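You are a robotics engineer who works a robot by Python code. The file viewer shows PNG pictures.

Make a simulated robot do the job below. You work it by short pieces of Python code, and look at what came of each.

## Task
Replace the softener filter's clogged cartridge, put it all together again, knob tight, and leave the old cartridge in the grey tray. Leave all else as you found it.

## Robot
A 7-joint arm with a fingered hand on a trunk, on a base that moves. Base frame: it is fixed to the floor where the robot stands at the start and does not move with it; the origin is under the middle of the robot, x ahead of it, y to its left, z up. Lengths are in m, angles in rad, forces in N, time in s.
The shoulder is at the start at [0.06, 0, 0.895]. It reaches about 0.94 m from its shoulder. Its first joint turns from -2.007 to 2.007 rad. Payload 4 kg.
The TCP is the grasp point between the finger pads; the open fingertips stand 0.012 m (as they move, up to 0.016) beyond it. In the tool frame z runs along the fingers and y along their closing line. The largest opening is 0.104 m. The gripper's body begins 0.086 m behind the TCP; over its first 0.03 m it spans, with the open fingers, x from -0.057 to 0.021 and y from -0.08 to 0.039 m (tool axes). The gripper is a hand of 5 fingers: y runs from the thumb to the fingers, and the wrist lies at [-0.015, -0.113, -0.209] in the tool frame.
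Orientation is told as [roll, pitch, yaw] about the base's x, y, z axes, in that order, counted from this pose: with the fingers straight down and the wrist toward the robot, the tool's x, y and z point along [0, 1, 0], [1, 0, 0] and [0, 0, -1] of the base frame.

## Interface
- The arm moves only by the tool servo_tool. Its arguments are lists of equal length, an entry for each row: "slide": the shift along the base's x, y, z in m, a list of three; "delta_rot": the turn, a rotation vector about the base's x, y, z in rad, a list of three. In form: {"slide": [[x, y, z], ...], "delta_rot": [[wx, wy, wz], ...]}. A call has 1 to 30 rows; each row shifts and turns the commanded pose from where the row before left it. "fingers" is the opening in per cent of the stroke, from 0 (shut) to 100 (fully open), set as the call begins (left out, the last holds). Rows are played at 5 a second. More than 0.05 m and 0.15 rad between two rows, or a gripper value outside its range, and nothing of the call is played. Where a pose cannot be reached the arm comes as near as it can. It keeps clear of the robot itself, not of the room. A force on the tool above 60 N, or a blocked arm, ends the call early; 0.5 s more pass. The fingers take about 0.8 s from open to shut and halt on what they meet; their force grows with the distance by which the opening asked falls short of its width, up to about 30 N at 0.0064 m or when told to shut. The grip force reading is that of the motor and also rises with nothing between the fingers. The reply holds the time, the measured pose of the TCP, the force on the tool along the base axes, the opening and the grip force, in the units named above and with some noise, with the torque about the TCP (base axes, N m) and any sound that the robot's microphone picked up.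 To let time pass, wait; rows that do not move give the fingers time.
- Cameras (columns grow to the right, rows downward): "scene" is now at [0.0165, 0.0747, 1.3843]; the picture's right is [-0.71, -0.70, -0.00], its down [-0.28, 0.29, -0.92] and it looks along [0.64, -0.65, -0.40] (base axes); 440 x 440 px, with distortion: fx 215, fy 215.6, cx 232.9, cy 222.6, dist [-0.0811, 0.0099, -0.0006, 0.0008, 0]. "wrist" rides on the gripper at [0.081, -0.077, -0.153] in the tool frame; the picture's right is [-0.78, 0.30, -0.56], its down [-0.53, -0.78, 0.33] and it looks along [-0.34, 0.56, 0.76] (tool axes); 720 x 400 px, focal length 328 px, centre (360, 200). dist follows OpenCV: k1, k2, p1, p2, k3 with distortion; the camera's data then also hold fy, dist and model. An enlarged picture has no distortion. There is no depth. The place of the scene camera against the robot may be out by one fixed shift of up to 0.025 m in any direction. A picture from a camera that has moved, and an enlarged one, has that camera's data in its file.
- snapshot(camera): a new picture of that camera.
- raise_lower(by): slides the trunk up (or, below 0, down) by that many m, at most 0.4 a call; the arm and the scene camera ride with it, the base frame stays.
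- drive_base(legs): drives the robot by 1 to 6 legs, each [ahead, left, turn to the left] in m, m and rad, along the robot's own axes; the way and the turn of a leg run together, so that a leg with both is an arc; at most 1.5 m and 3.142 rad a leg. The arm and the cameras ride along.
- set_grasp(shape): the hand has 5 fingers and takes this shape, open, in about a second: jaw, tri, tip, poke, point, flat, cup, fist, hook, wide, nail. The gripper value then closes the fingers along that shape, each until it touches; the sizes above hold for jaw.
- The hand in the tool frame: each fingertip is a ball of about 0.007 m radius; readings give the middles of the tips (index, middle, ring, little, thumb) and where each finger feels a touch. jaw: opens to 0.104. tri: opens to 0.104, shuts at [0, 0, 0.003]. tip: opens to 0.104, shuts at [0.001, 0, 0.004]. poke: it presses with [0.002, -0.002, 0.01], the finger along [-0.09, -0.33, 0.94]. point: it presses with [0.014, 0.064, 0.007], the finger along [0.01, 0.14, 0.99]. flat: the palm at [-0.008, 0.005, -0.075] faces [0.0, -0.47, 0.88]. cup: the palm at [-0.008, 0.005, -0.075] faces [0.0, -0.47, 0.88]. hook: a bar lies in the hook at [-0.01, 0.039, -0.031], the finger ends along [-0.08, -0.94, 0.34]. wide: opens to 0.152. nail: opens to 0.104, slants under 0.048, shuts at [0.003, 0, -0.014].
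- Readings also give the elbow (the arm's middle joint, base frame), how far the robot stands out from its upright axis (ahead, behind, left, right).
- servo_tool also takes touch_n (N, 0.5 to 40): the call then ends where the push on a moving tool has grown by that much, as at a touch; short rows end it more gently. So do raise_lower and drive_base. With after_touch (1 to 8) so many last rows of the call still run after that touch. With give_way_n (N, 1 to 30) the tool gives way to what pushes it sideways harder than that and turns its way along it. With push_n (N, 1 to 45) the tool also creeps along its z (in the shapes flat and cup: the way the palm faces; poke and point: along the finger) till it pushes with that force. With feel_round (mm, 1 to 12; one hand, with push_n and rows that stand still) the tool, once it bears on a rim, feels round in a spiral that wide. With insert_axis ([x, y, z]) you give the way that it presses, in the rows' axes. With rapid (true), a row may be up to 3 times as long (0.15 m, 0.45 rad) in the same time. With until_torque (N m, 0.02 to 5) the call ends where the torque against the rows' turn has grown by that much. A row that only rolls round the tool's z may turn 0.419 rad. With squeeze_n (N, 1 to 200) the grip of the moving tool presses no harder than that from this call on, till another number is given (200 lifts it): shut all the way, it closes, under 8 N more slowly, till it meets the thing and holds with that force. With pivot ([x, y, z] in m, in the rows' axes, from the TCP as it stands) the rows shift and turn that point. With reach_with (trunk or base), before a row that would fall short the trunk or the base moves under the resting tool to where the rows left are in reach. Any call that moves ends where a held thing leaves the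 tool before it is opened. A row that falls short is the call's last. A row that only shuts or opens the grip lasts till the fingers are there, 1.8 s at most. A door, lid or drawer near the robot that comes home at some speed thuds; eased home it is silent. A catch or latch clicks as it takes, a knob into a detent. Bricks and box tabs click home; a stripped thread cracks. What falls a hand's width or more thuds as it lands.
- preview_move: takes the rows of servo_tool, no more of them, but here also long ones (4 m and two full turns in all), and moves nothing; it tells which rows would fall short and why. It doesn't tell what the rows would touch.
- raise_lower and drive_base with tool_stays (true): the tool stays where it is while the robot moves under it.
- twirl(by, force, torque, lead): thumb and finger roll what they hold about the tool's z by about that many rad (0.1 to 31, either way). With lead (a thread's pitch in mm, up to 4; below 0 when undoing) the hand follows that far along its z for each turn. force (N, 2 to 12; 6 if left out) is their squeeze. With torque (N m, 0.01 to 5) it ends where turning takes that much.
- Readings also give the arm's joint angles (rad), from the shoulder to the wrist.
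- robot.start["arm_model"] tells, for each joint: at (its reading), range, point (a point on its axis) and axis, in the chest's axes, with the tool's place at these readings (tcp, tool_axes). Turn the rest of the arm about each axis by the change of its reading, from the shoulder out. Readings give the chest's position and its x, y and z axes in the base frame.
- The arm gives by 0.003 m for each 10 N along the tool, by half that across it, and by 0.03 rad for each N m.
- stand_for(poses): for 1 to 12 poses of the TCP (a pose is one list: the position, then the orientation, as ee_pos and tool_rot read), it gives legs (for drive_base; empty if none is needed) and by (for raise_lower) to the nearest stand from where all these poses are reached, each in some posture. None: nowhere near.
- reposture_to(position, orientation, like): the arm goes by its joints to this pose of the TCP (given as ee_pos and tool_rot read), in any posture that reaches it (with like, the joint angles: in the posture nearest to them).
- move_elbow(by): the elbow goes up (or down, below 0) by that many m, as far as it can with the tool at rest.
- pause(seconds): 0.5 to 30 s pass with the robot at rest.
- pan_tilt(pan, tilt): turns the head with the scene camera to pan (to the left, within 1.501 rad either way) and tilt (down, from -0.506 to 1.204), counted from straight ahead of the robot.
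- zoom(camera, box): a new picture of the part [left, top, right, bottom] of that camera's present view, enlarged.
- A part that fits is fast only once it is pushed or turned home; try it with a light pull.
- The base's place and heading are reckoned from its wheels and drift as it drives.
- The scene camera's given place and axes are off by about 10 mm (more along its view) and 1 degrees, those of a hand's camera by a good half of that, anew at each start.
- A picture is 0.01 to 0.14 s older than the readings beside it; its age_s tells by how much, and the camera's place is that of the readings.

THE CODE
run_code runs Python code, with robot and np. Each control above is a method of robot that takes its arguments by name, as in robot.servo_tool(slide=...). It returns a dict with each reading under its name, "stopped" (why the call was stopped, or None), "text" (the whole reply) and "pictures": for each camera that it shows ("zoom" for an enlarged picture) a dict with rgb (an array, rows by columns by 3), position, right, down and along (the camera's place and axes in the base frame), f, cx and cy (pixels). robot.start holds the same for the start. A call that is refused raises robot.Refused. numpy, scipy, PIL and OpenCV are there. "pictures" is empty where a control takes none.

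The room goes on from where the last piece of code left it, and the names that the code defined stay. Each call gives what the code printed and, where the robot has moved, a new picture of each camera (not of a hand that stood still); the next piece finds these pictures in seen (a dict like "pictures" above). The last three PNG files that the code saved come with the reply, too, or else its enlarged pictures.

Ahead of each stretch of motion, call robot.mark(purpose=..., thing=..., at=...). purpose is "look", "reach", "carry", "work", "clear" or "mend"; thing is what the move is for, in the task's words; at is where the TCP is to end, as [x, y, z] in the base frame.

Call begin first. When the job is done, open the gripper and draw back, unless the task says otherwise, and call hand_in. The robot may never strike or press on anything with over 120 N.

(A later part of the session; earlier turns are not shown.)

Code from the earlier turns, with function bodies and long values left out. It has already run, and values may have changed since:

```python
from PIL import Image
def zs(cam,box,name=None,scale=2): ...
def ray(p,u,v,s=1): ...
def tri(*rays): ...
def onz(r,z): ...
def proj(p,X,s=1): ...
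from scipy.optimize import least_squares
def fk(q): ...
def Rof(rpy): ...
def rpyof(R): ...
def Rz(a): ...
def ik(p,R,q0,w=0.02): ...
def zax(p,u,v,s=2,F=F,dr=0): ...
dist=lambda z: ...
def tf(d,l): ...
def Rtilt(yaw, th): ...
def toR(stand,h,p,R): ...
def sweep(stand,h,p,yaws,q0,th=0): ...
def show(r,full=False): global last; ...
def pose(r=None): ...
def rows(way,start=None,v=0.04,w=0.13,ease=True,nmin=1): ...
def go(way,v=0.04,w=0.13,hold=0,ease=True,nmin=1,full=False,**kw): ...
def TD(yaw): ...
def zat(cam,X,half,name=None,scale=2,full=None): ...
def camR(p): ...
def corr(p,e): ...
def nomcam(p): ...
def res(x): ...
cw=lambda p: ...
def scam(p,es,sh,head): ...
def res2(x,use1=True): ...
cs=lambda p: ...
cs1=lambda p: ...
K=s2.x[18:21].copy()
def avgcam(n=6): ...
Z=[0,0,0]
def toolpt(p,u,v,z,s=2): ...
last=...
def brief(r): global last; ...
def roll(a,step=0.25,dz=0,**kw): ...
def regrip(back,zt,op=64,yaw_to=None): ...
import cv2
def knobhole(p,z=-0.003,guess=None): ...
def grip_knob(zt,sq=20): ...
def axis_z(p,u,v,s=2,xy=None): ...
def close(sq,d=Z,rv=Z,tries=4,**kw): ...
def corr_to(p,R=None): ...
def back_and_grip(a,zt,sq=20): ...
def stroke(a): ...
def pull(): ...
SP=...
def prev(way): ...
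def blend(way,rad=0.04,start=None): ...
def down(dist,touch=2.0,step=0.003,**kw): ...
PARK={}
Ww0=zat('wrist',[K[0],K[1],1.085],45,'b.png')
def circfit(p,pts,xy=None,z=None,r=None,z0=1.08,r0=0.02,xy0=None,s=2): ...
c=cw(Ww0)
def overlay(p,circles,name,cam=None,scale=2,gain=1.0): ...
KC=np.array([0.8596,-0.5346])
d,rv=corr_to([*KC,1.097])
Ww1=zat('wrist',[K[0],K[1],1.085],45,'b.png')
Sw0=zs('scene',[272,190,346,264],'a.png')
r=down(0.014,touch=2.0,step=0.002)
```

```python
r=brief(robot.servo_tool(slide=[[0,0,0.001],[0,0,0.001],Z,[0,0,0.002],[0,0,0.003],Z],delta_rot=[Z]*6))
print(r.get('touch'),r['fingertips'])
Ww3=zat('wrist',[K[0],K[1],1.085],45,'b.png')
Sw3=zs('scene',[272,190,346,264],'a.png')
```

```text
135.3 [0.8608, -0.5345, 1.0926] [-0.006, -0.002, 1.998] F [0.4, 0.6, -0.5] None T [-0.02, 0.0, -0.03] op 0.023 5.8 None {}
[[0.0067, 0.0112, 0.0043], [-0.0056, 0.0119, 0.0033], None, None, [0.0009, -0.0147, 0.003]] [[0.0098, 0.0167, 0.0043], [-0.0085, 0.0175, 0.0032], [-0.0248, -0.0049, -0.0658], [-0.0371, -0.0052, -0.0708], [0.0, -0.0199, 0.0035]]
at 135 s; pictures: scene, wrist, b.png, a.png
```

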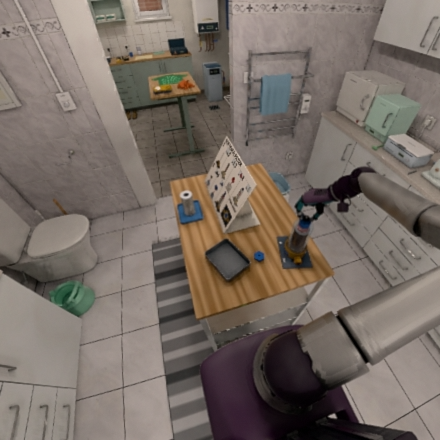

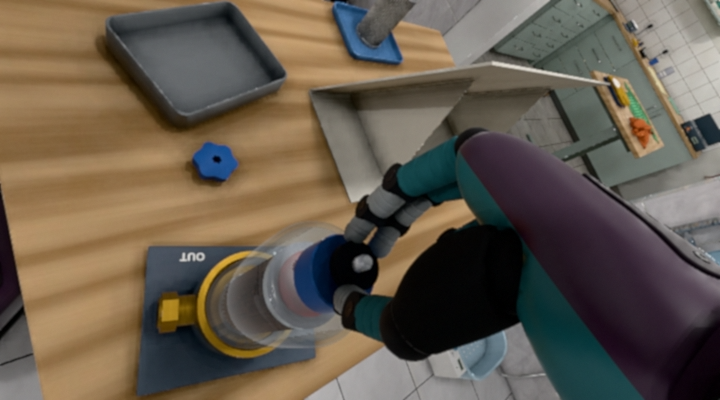

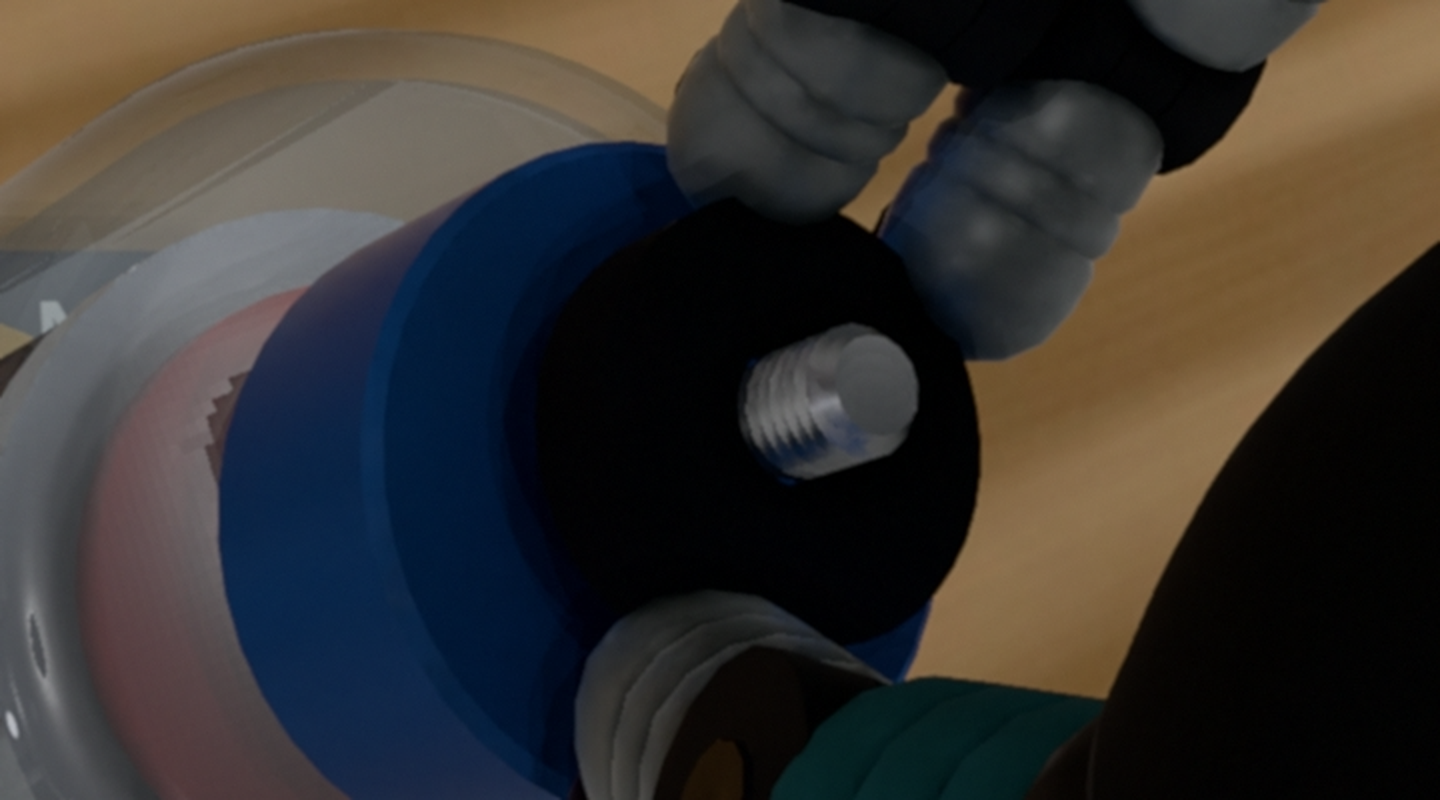

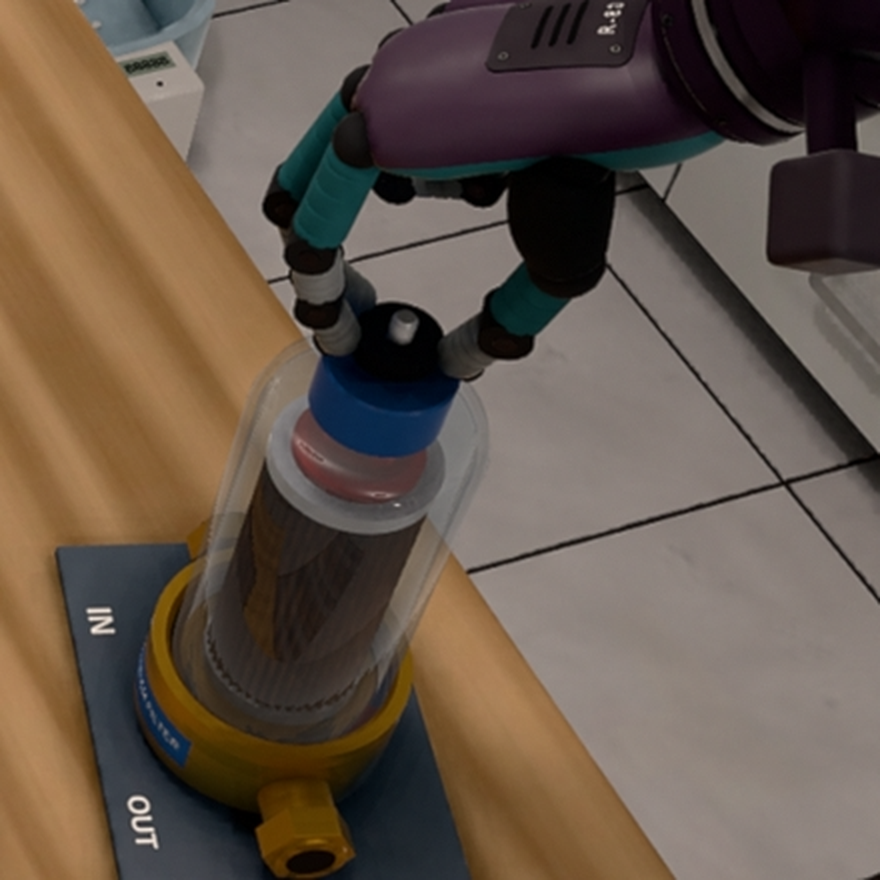

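```python
robot.mark(purpose='carry',thing='black washer: park it on the table',at=[*SP['washer'],0.872])
P,R=pose()
go([([P[0],P[1],1.122],None)],v=0.008)
Ww4=zat('wrist',pose()[0],45,'a.png')
t=last.get('touch')
if t and all(t[i] is not None for i in (0,1,4)) and last['opening']>0.018:
    P,R=pose()
    go(blend([([P[0],P[1],1.135],None),([*SP['washer'],1.125],TD(1.4)),([*SP['washer'],0.89],TD(1.3))],rad=[0.01,0.06]),v=0.035)
    Ww5=zat('wrist',pose()[0],45,'b.png')
```

```text
{'clock': 136.9, 'ee_pos': [0.8601, -0.5329, 1.1223], 'tool_rot': [-0.006, -0.002, 1.996], 'wrist_force': [0.1, -0.5, 0.5], 'torque': [0.0, 0.01, 0.0], 'opening': 0.0219, 'grip_force': 6.2} STOP: None
    touch : [[0.0073, 0.0115, 0.0037], [-0.0057, 0.012, 0.003], None, None, [0.0012, -0.0135, 0.0029]]
    joints allow a turn about the tool's z of : [4.712, -1.92]
{'clock': 140.2, 'ee_pos': [0.6936, -0.5591, 0.8904], 'tool_rot': [0.003, 0.006, 1.308], 'wrist_force': [-0.3, 0.4, 0.2], 'torque': [0.03, -0.03, 0.02], 'opening': 0.0219, 'grip_force': 6.2} STOP: None
    touch : [[0.0067, 0.0115, 0.004], [-0.0062, 0.0117, 0.0032], None, None, [0.0008, -0.0135, 0.0028]]
    joints allow a turn about the tool's z of : [6.283, -3.665]
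at 140 s; pictures: scene, wrist, a.png, b.png
```

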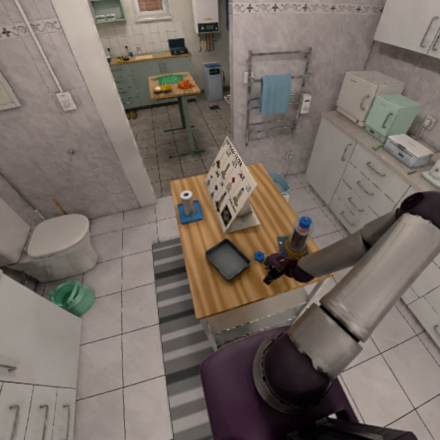

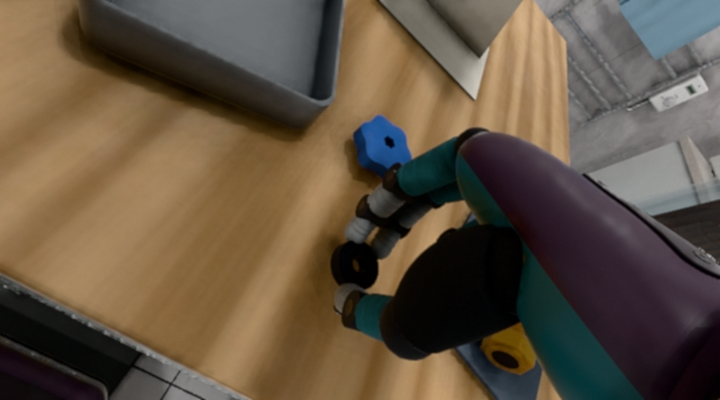

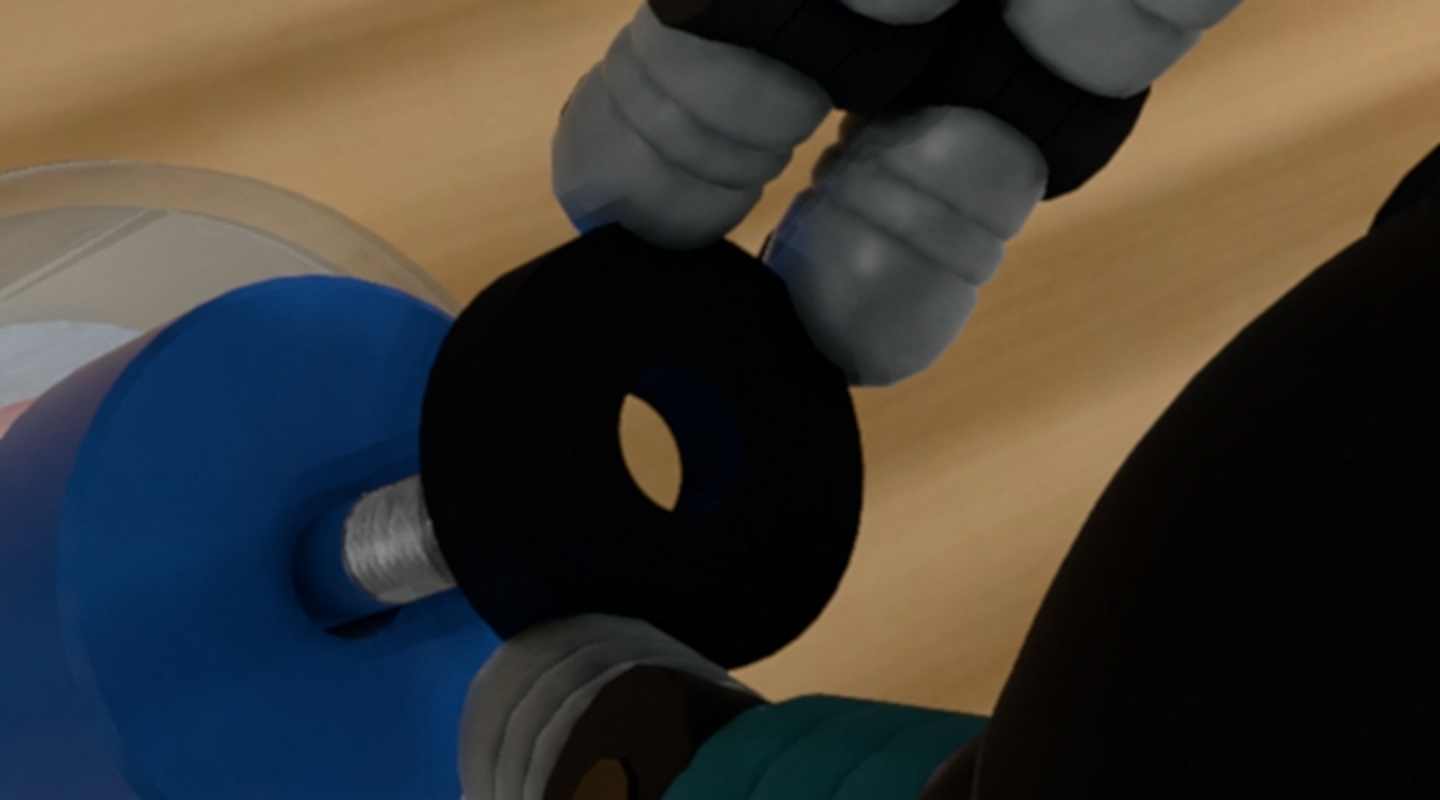

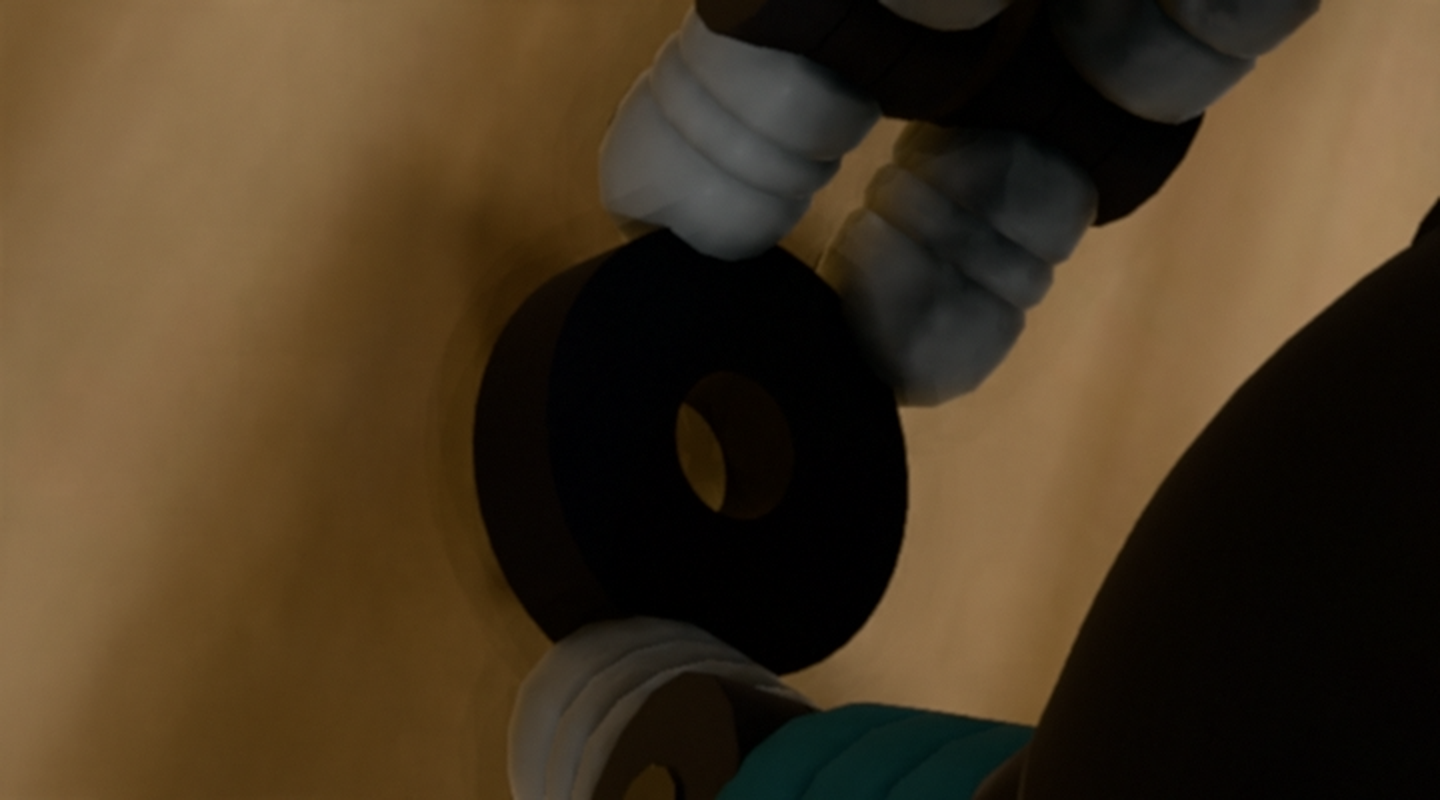

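```python
r=down(0.024,touch=2.0,step=0.003)
print(r.get('touch'))
if r['stopped']:
    PARK['washer']=pose()
    r=brief(robot.servo_tool(slide=[[0,0,0.0005],Z,Z],delta_rot=[Z]*3,fingers=40))
Ww6=zat('wrist',pose()[0],45,'b.png')
```

```text
down 142.3 [0.6934, -0.5585, 0.8724] [0.003, 0.006, 1.308] [-0.3, 0.4, -0.6] [0.01, -0.01, 0.0] 0.0224 stopped in row 8: the force on the tool changed by as much a {}
[[0.0067, 0.0113, 0.0032], [-0.0061, 0.0119, 0.0039], None, None, [0.0009, -0.0137, 0.0023]]
144.1 [0.6934, -0.5585, 0.8727] [0.003, 0.006, 1.308] F [0.7, -0.2, -0.3] [-0.07, -0.78, 0.19] T [0.01, 0.01, -0.02] op 0.0415 0.0 None {}
at 144 s; pictures: scene, wrist, b.png
```

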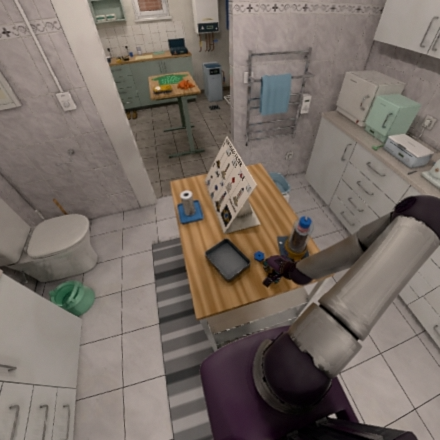

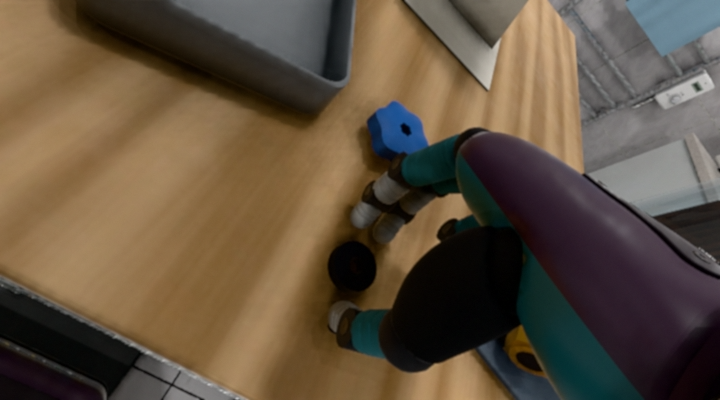

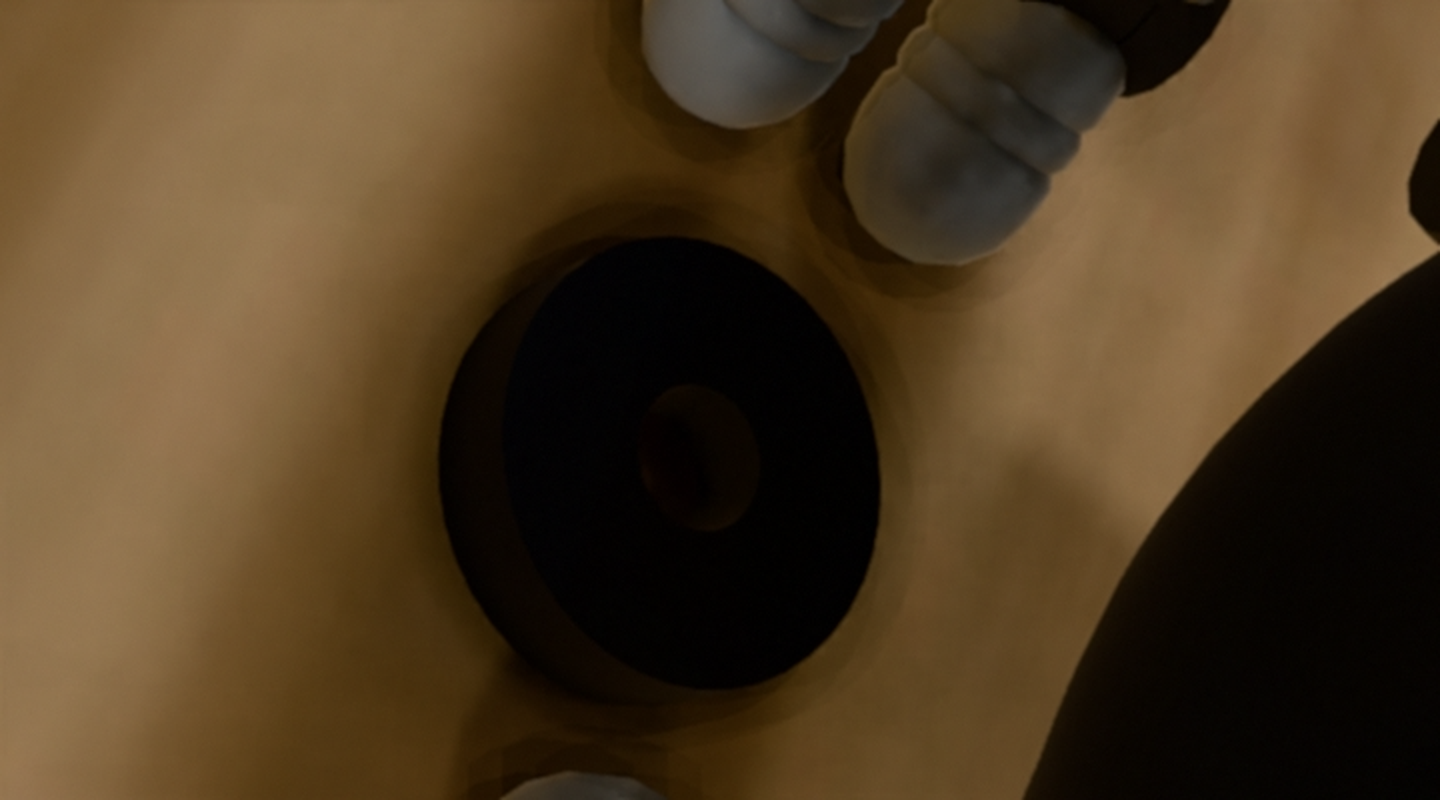

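```python
ZT=0.8605
robot.mark(purpose='reach',thing='clear bowl, by its collar',at=[*KC,1.07])
P,R=pose()
go([(P+[0,0,0.02],None)],v=0.02,ease=False) if False else None
go(blend([([P[0],P[1],1.15],None),([*KC,1.15],TD(1.7)),([*KC,1.095],TD(1.8))],rad=[0.06,0.025]),fingers=62,hold=1)
go([([*KC,1.0705],TD(1.8))],v=0.012,hold=1)
d,rv=corr_to([*KC,1.0705]);print(d,rv)
close(20,d,rv)
Wb0=zat('wrist',pose()[0],75,'b.png')
Sb0=zs('scene',[262,200,336,274],'a.png')
```

```text
{'clock': 147.3, 'ee_pos': [0.8616, -0.5355, 1.0952], 'tool_rot': [-0.001, 0.002, 1.796], 'wrist_force': [-0.2, -0.1, -0.5], 'torque': [0.03, 0.0, 0.01], 'opening': 0.0632, 'grip_force': 0.0} STOP: None
    joints allow a turn about the tool's z of : [4.538, -2.269]
{'clock': 148.7, 'ee_pos': [0.8577, -0.5343, 1.0698], 'tool_rot': [-0.001, -0.005, 1.801], 'wrist_force': [-0.1, 0.4, 0.2], 'torque': [0.03, -0.05, 0.01], 'opening': 0.0632, 'grip_force': 0.1} STOP: None
    joints allow a turn about the tool's z of : [4.538, -2.269]
[ 0.0019 -0.0003  0.0007] [-0.0051 -0.0002  0.    ]
150.3 [0.8612, -0.5348, 1.0695] [0.004, 0.001, 1.801] F [-0.6, 0.0, -0.1] [-0.09, 0.38, 0.08] T [0.01, 0.03, 0.0] op 0.0377 20.2 None {}
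   touch [[0.0069, 0.0196, 0.0036], [-0.0066, 0.0203, 0.0033], None, None, [0.0006, -0.0219, 0.0036]] tips [[0.0093, 0.0243, 0.0042], [-0.0089, 0.0243, 0.0041], [0.0001, -0.0271, 0.0023]]
at 150 s; pictures: scene, wrist, b.png, a.png
```

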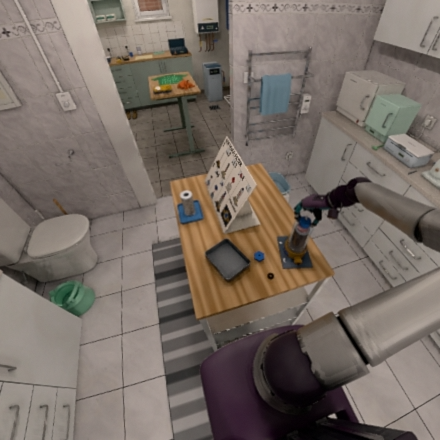

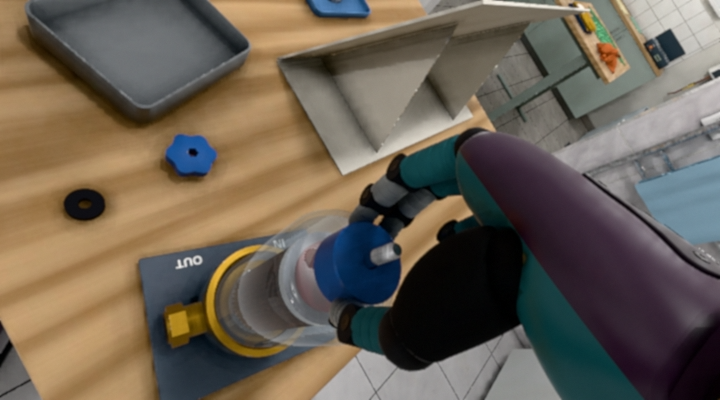

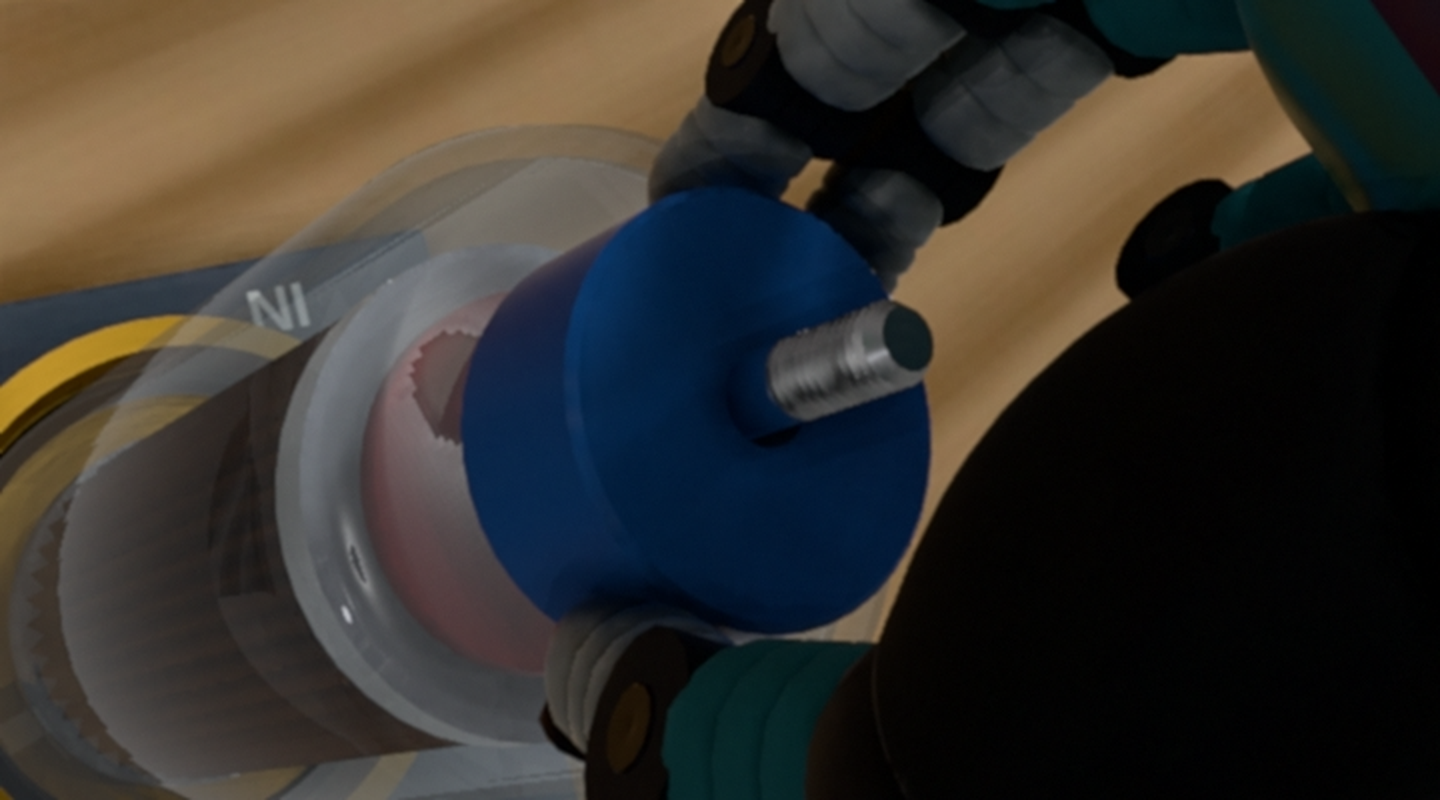

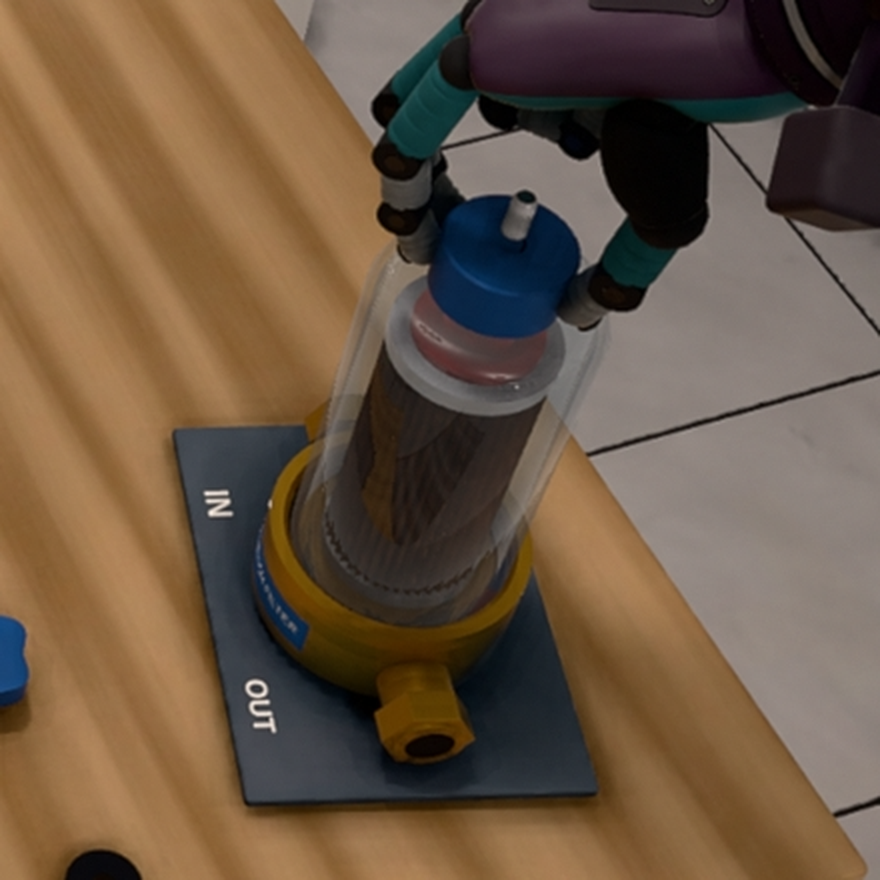

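```python
robot.mark(purpose='carry',thing='clear bowl: lift off and park it',at=[*SP['bowl'],1.035])
BOWL0=pose()
r=brief(robot.servo_tool(slide=[[0,0,0.004]]*5,delta_rot=[Z]*5,touch_n=10))
if not r['stopped']:
    r=brief(robot.servo_tool(slide=[[0,0,0.01]]*4+[[0,0,0.02]]*2+[[0,0,0.01]],delta_rot=[Z]*7))
Wb1=zat('wrist',pose()[0]-[0,0,0.08],110,'b.png')
Sb1=zs('scene',[262,190,346,274],'a.png')
```

```text
151.8 [0.8604, -0.5343, 1.0904] [0.004, -0.001, 1.801] F [-1.5, -0.3, -2.2] None T [0.02, 0.0, 0.0] op 0.0343 20.4 None {}
153.8 [0.8615, -0.5358, 1.1801] [0.004, 0.001, 1.801] F [0.0, -0.5, -2.1] None T [0.03, 0.03, 0.0] op 0.0342 20.2 None {}
at 154 s; pictures: scene, wrist, b.png, a.png
```

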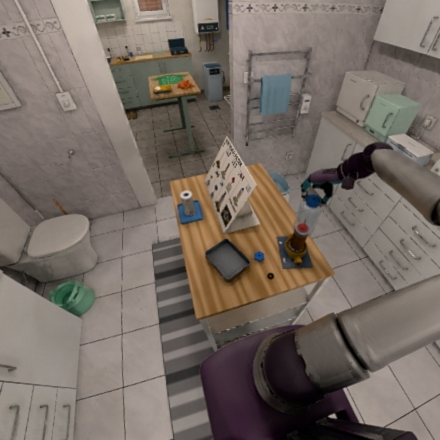

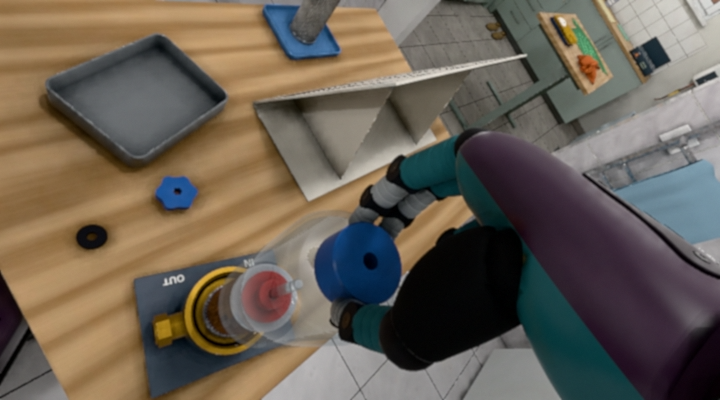

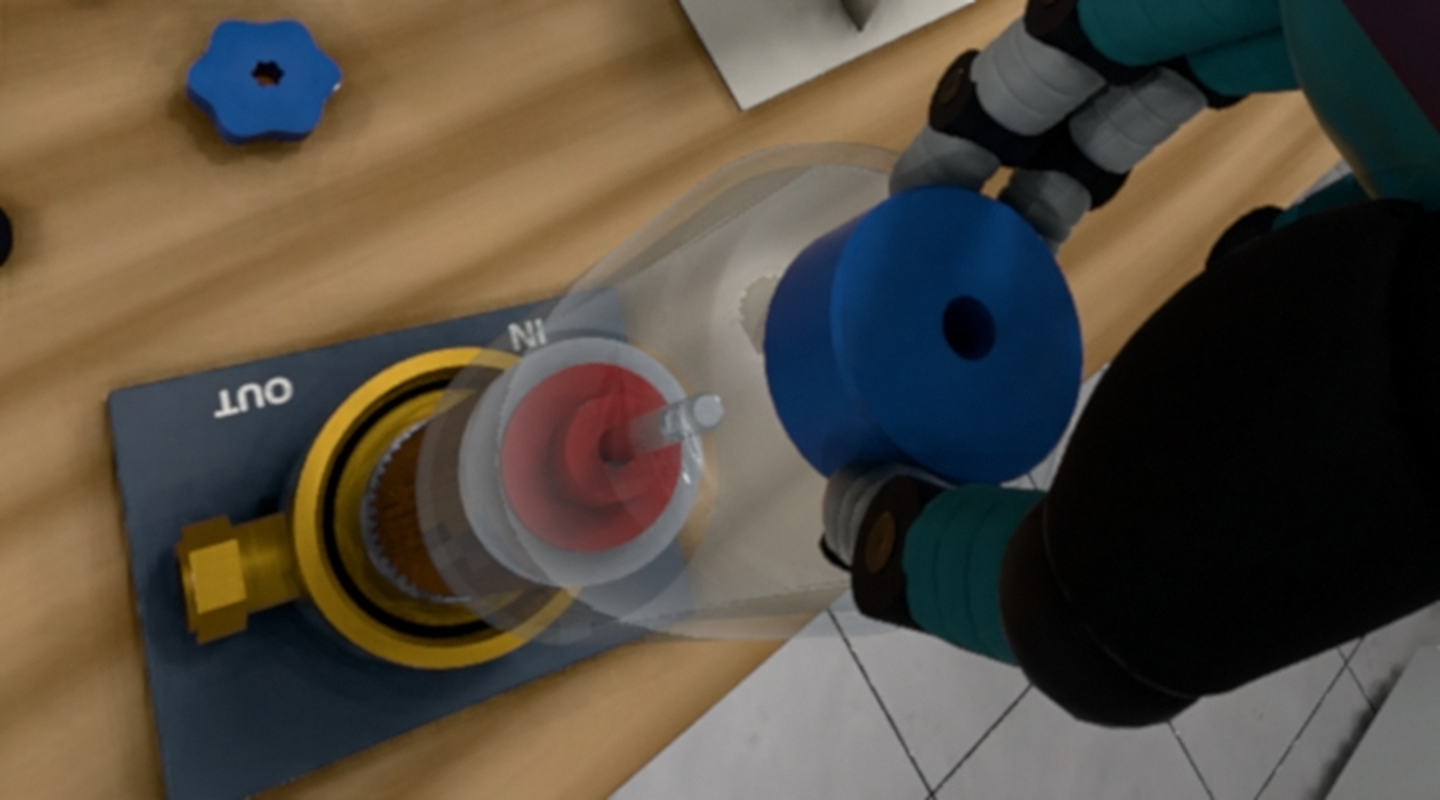

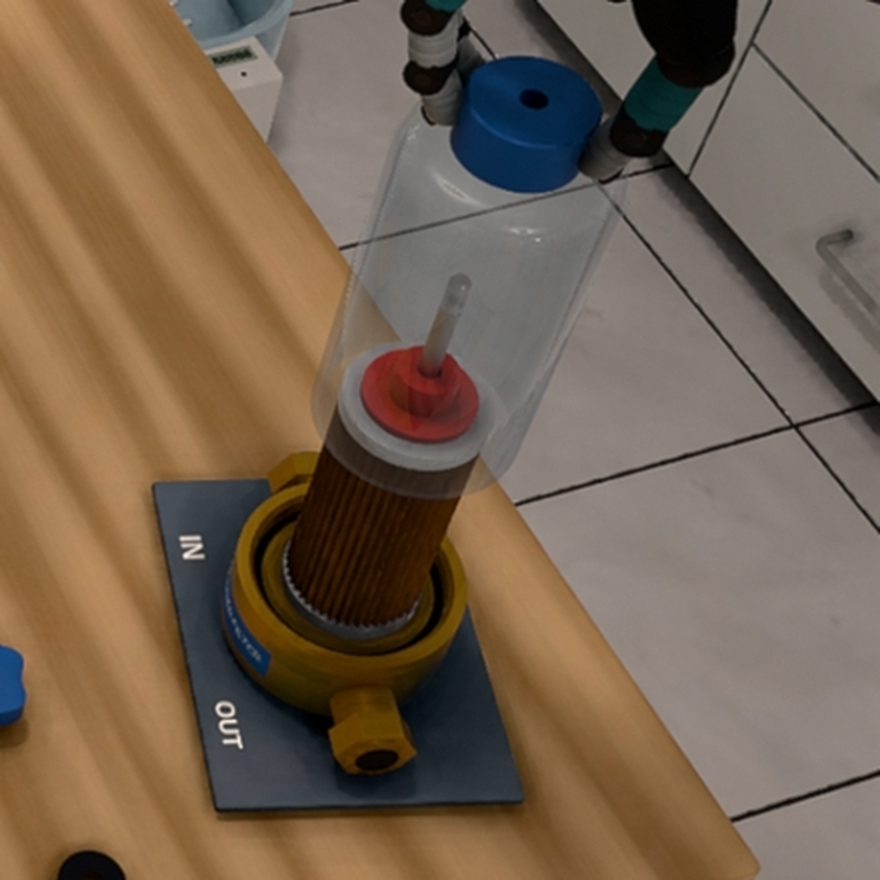

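```python
c=cs(Sb1)
print('rim',circfit(c,[(312,398),(325,450),(370,487),(425,500),(490,487),(520,448)],xy=KC,z0=1.0,r0=0.04))
print('rim w',circfit(cw(Wb1),[(416,480),(435,560),(490,620),(560,644),(425,425),(470,365)],xy=KC,z0=1.0,r0=0.04))
print('cart top',circfit(cw(Wb1),[(470,400),(520,355),(590,338),(660,365),(703,450),(680,535),(600,583),(520,565),(480,510)],xy=KC,z0=1.03,r0=0.03))
print('flange',circfit(cw(Wb1),[(502,450),(530,388),(590,364),(655,390),(682,460),(650,530),(590,552),(530,528)],xy=KC,z0=1.03,r0=0.02))
print('s flange',circfit(c,[(361,388),(380,356),(440,352),(470,378),(479,405),(460,433),(425,440),(385,425)],xy=KC,z0=1.03,r0=0.02))
print('s carttop',circfit(c,[(341,390),(360,355),(400,342),(490,400),(492,430),(460,456),(410,457),(360,432)],xy=KC,z0=1.03,r0=0.03))
print('base rim',circfit(c,[(232,570),(250,515),(300,485),(466,590),(445,635),(400,658),(340,660),(270,630)],xy=KC,z0=0.91,r0=0.05))
print('rod',axis_z(cw(Wb1),708,411),axis_z(c,460,282))
print('hole in hand',toolpt(Wb1,969,327,1.0695-1.0765))
```

```text
rim (array([ 0.8596, -0.5346]), np.float64(1.0191), np.float64(0.0407), np.float64(0.00267))
rim w (array([ 0.8596, -0.5346]), np.float64(1.0342), np.float64(0.0425), np.float64(0.00537))
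cart top (array([ 0.8596, -0.5346]), np.float64(1.0247), np.float64(0.0302), np.float64(0.00221))
flange (array([ 0.8596, -0.5346]), np.float64(1.0283), np.float64(0.0228), np.float64(0.00213))
s flange (array([ 0.8596, -0.5346]), np.float64(1.0337), np.float64(0.0228), np.float64(0.00123))
s carttop (array([ 0.8596, -0.5346]), np.float64(1.0291), np.float64(0.0292), np.float64(0.00068))
base rim (array([ 0.8596, -0.5346]), np.float64(0.9123), np.float64(0.0482), np.float64(0.00329))
rod [ 0.8605 -0.5354  1.0967] [ 0.8591 -0.5344  1.0981]
hole in hand [-0.0003 -0.0001 -0.007 ]
at 154 s; pictures: none, as the robot has not moved
```

```python
P,R=pose()
go(blend([([P[0],P[1],1.325],None),([*SP['bowl'],1.31],TD(1.5)),([*SP['bowl'],1.05],TD(1.5))],rad=[0.025,0.05]),v=0.035)
Wb2=zat('wrist',pose()[0]-[0,0,0.08],110,'b.png')
Sb2=zat('scene',[*SP['bowl'],0.96],42,'a.png')
```

```text
{'clock': 158.1, 'ee_pos': [0.9439, -0.3685, 1.0508], 'tool_rot': [-0.002, 0.001, 1.501], 'wrist_force': [-0.8, 0.8, -2.1], 'torque': [-0.02, 0.02, -0.03], 'opening': 0.0332, 'grip_force': 19.5} STOP: None
    touch : [[0.0079, 0.0202, 0.0043], [-0.0059, 0.0198, 0.0038], None, None, [0.0008, -0.0225, 0.0034]]
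    joints allow a turn about the tool's z of : [2.443, -0.698]
at 158 s; pictures: scene, wrist, b.png, a.png
```

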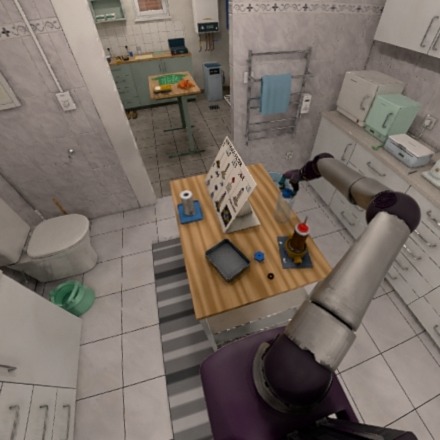

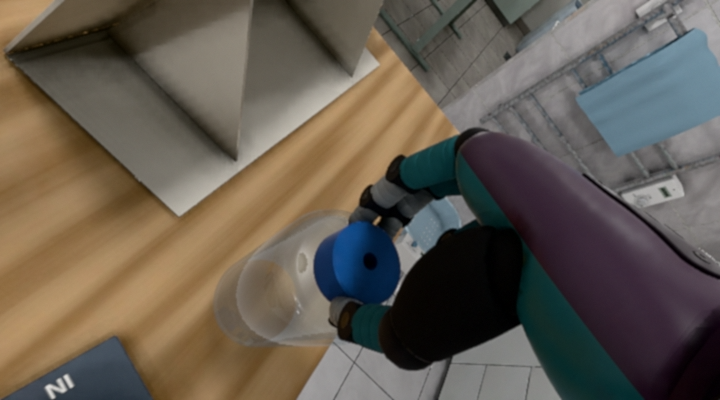

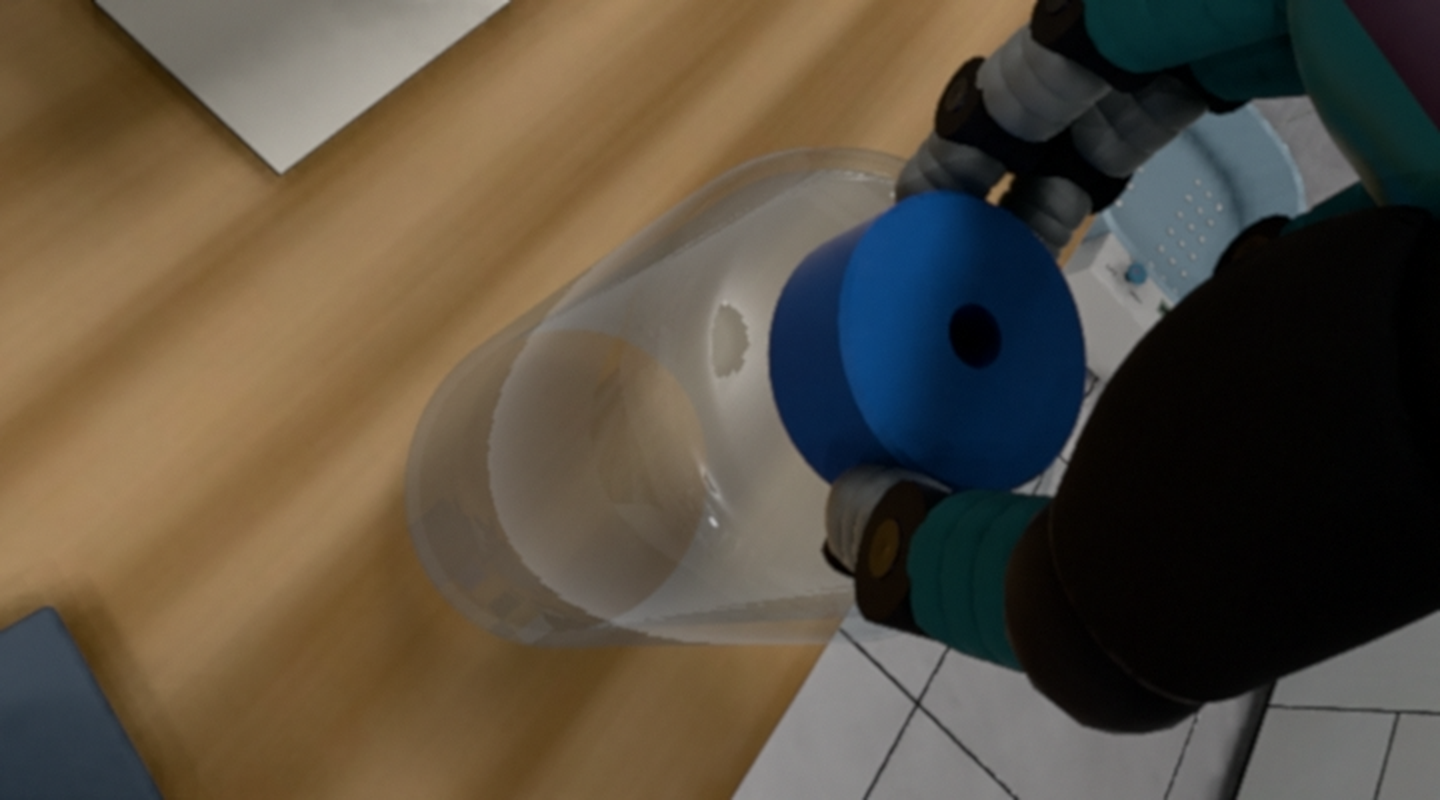

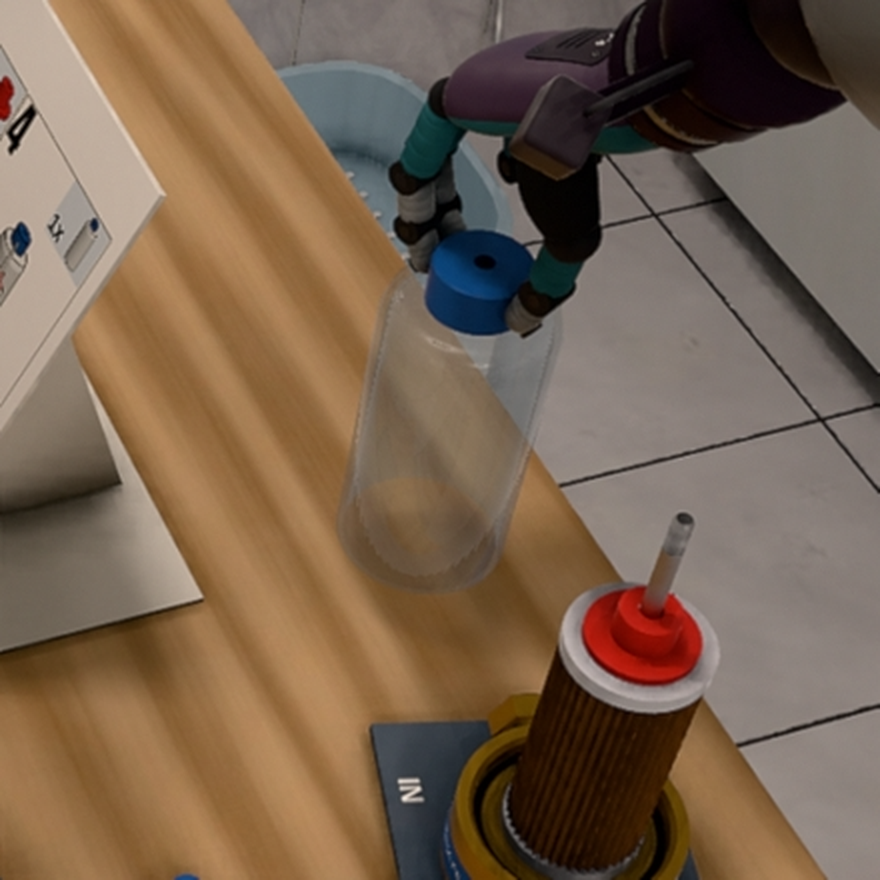

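```python
r=down(0.045,touch=3.0,step=0.004)
if r['stopped']:
    PARK['bowl']=pose()
    Wb3=zat('wrist',pose()[0]-[0,0,0.08],110)
    r=brief(robot.servo_tool(slide=[Z,Z,Z],delta_rot=[Z]*3,fingers=60))
Wb4=zat('wrist',pose()[0]-[0,0,0.08],110,'b.png')
Sb4=zs('scene',[268,205,342,279],'a.png')
```

```text
down 160.3 [0.9433, -0.3684, 1.0236] [-0.002, 0.001, 1.501] [-0.3, 0.0, -0.2] [0.0, -0.04, 0.02] 0.0332 stopped in row 9: the force on the tool changed by as much a {}
162.3 [0.9437, -0.3679, 1.0236] [-0.002, 0.0, 1.501] F [0.3, 0.1, 0.7] [0.06, -0.13, -0.19] T [-0.05, 0.02, -0.01] op 0.0622 0.0 None {}
at 162 s; pictures: scene, wrist, b.png, a.png
```

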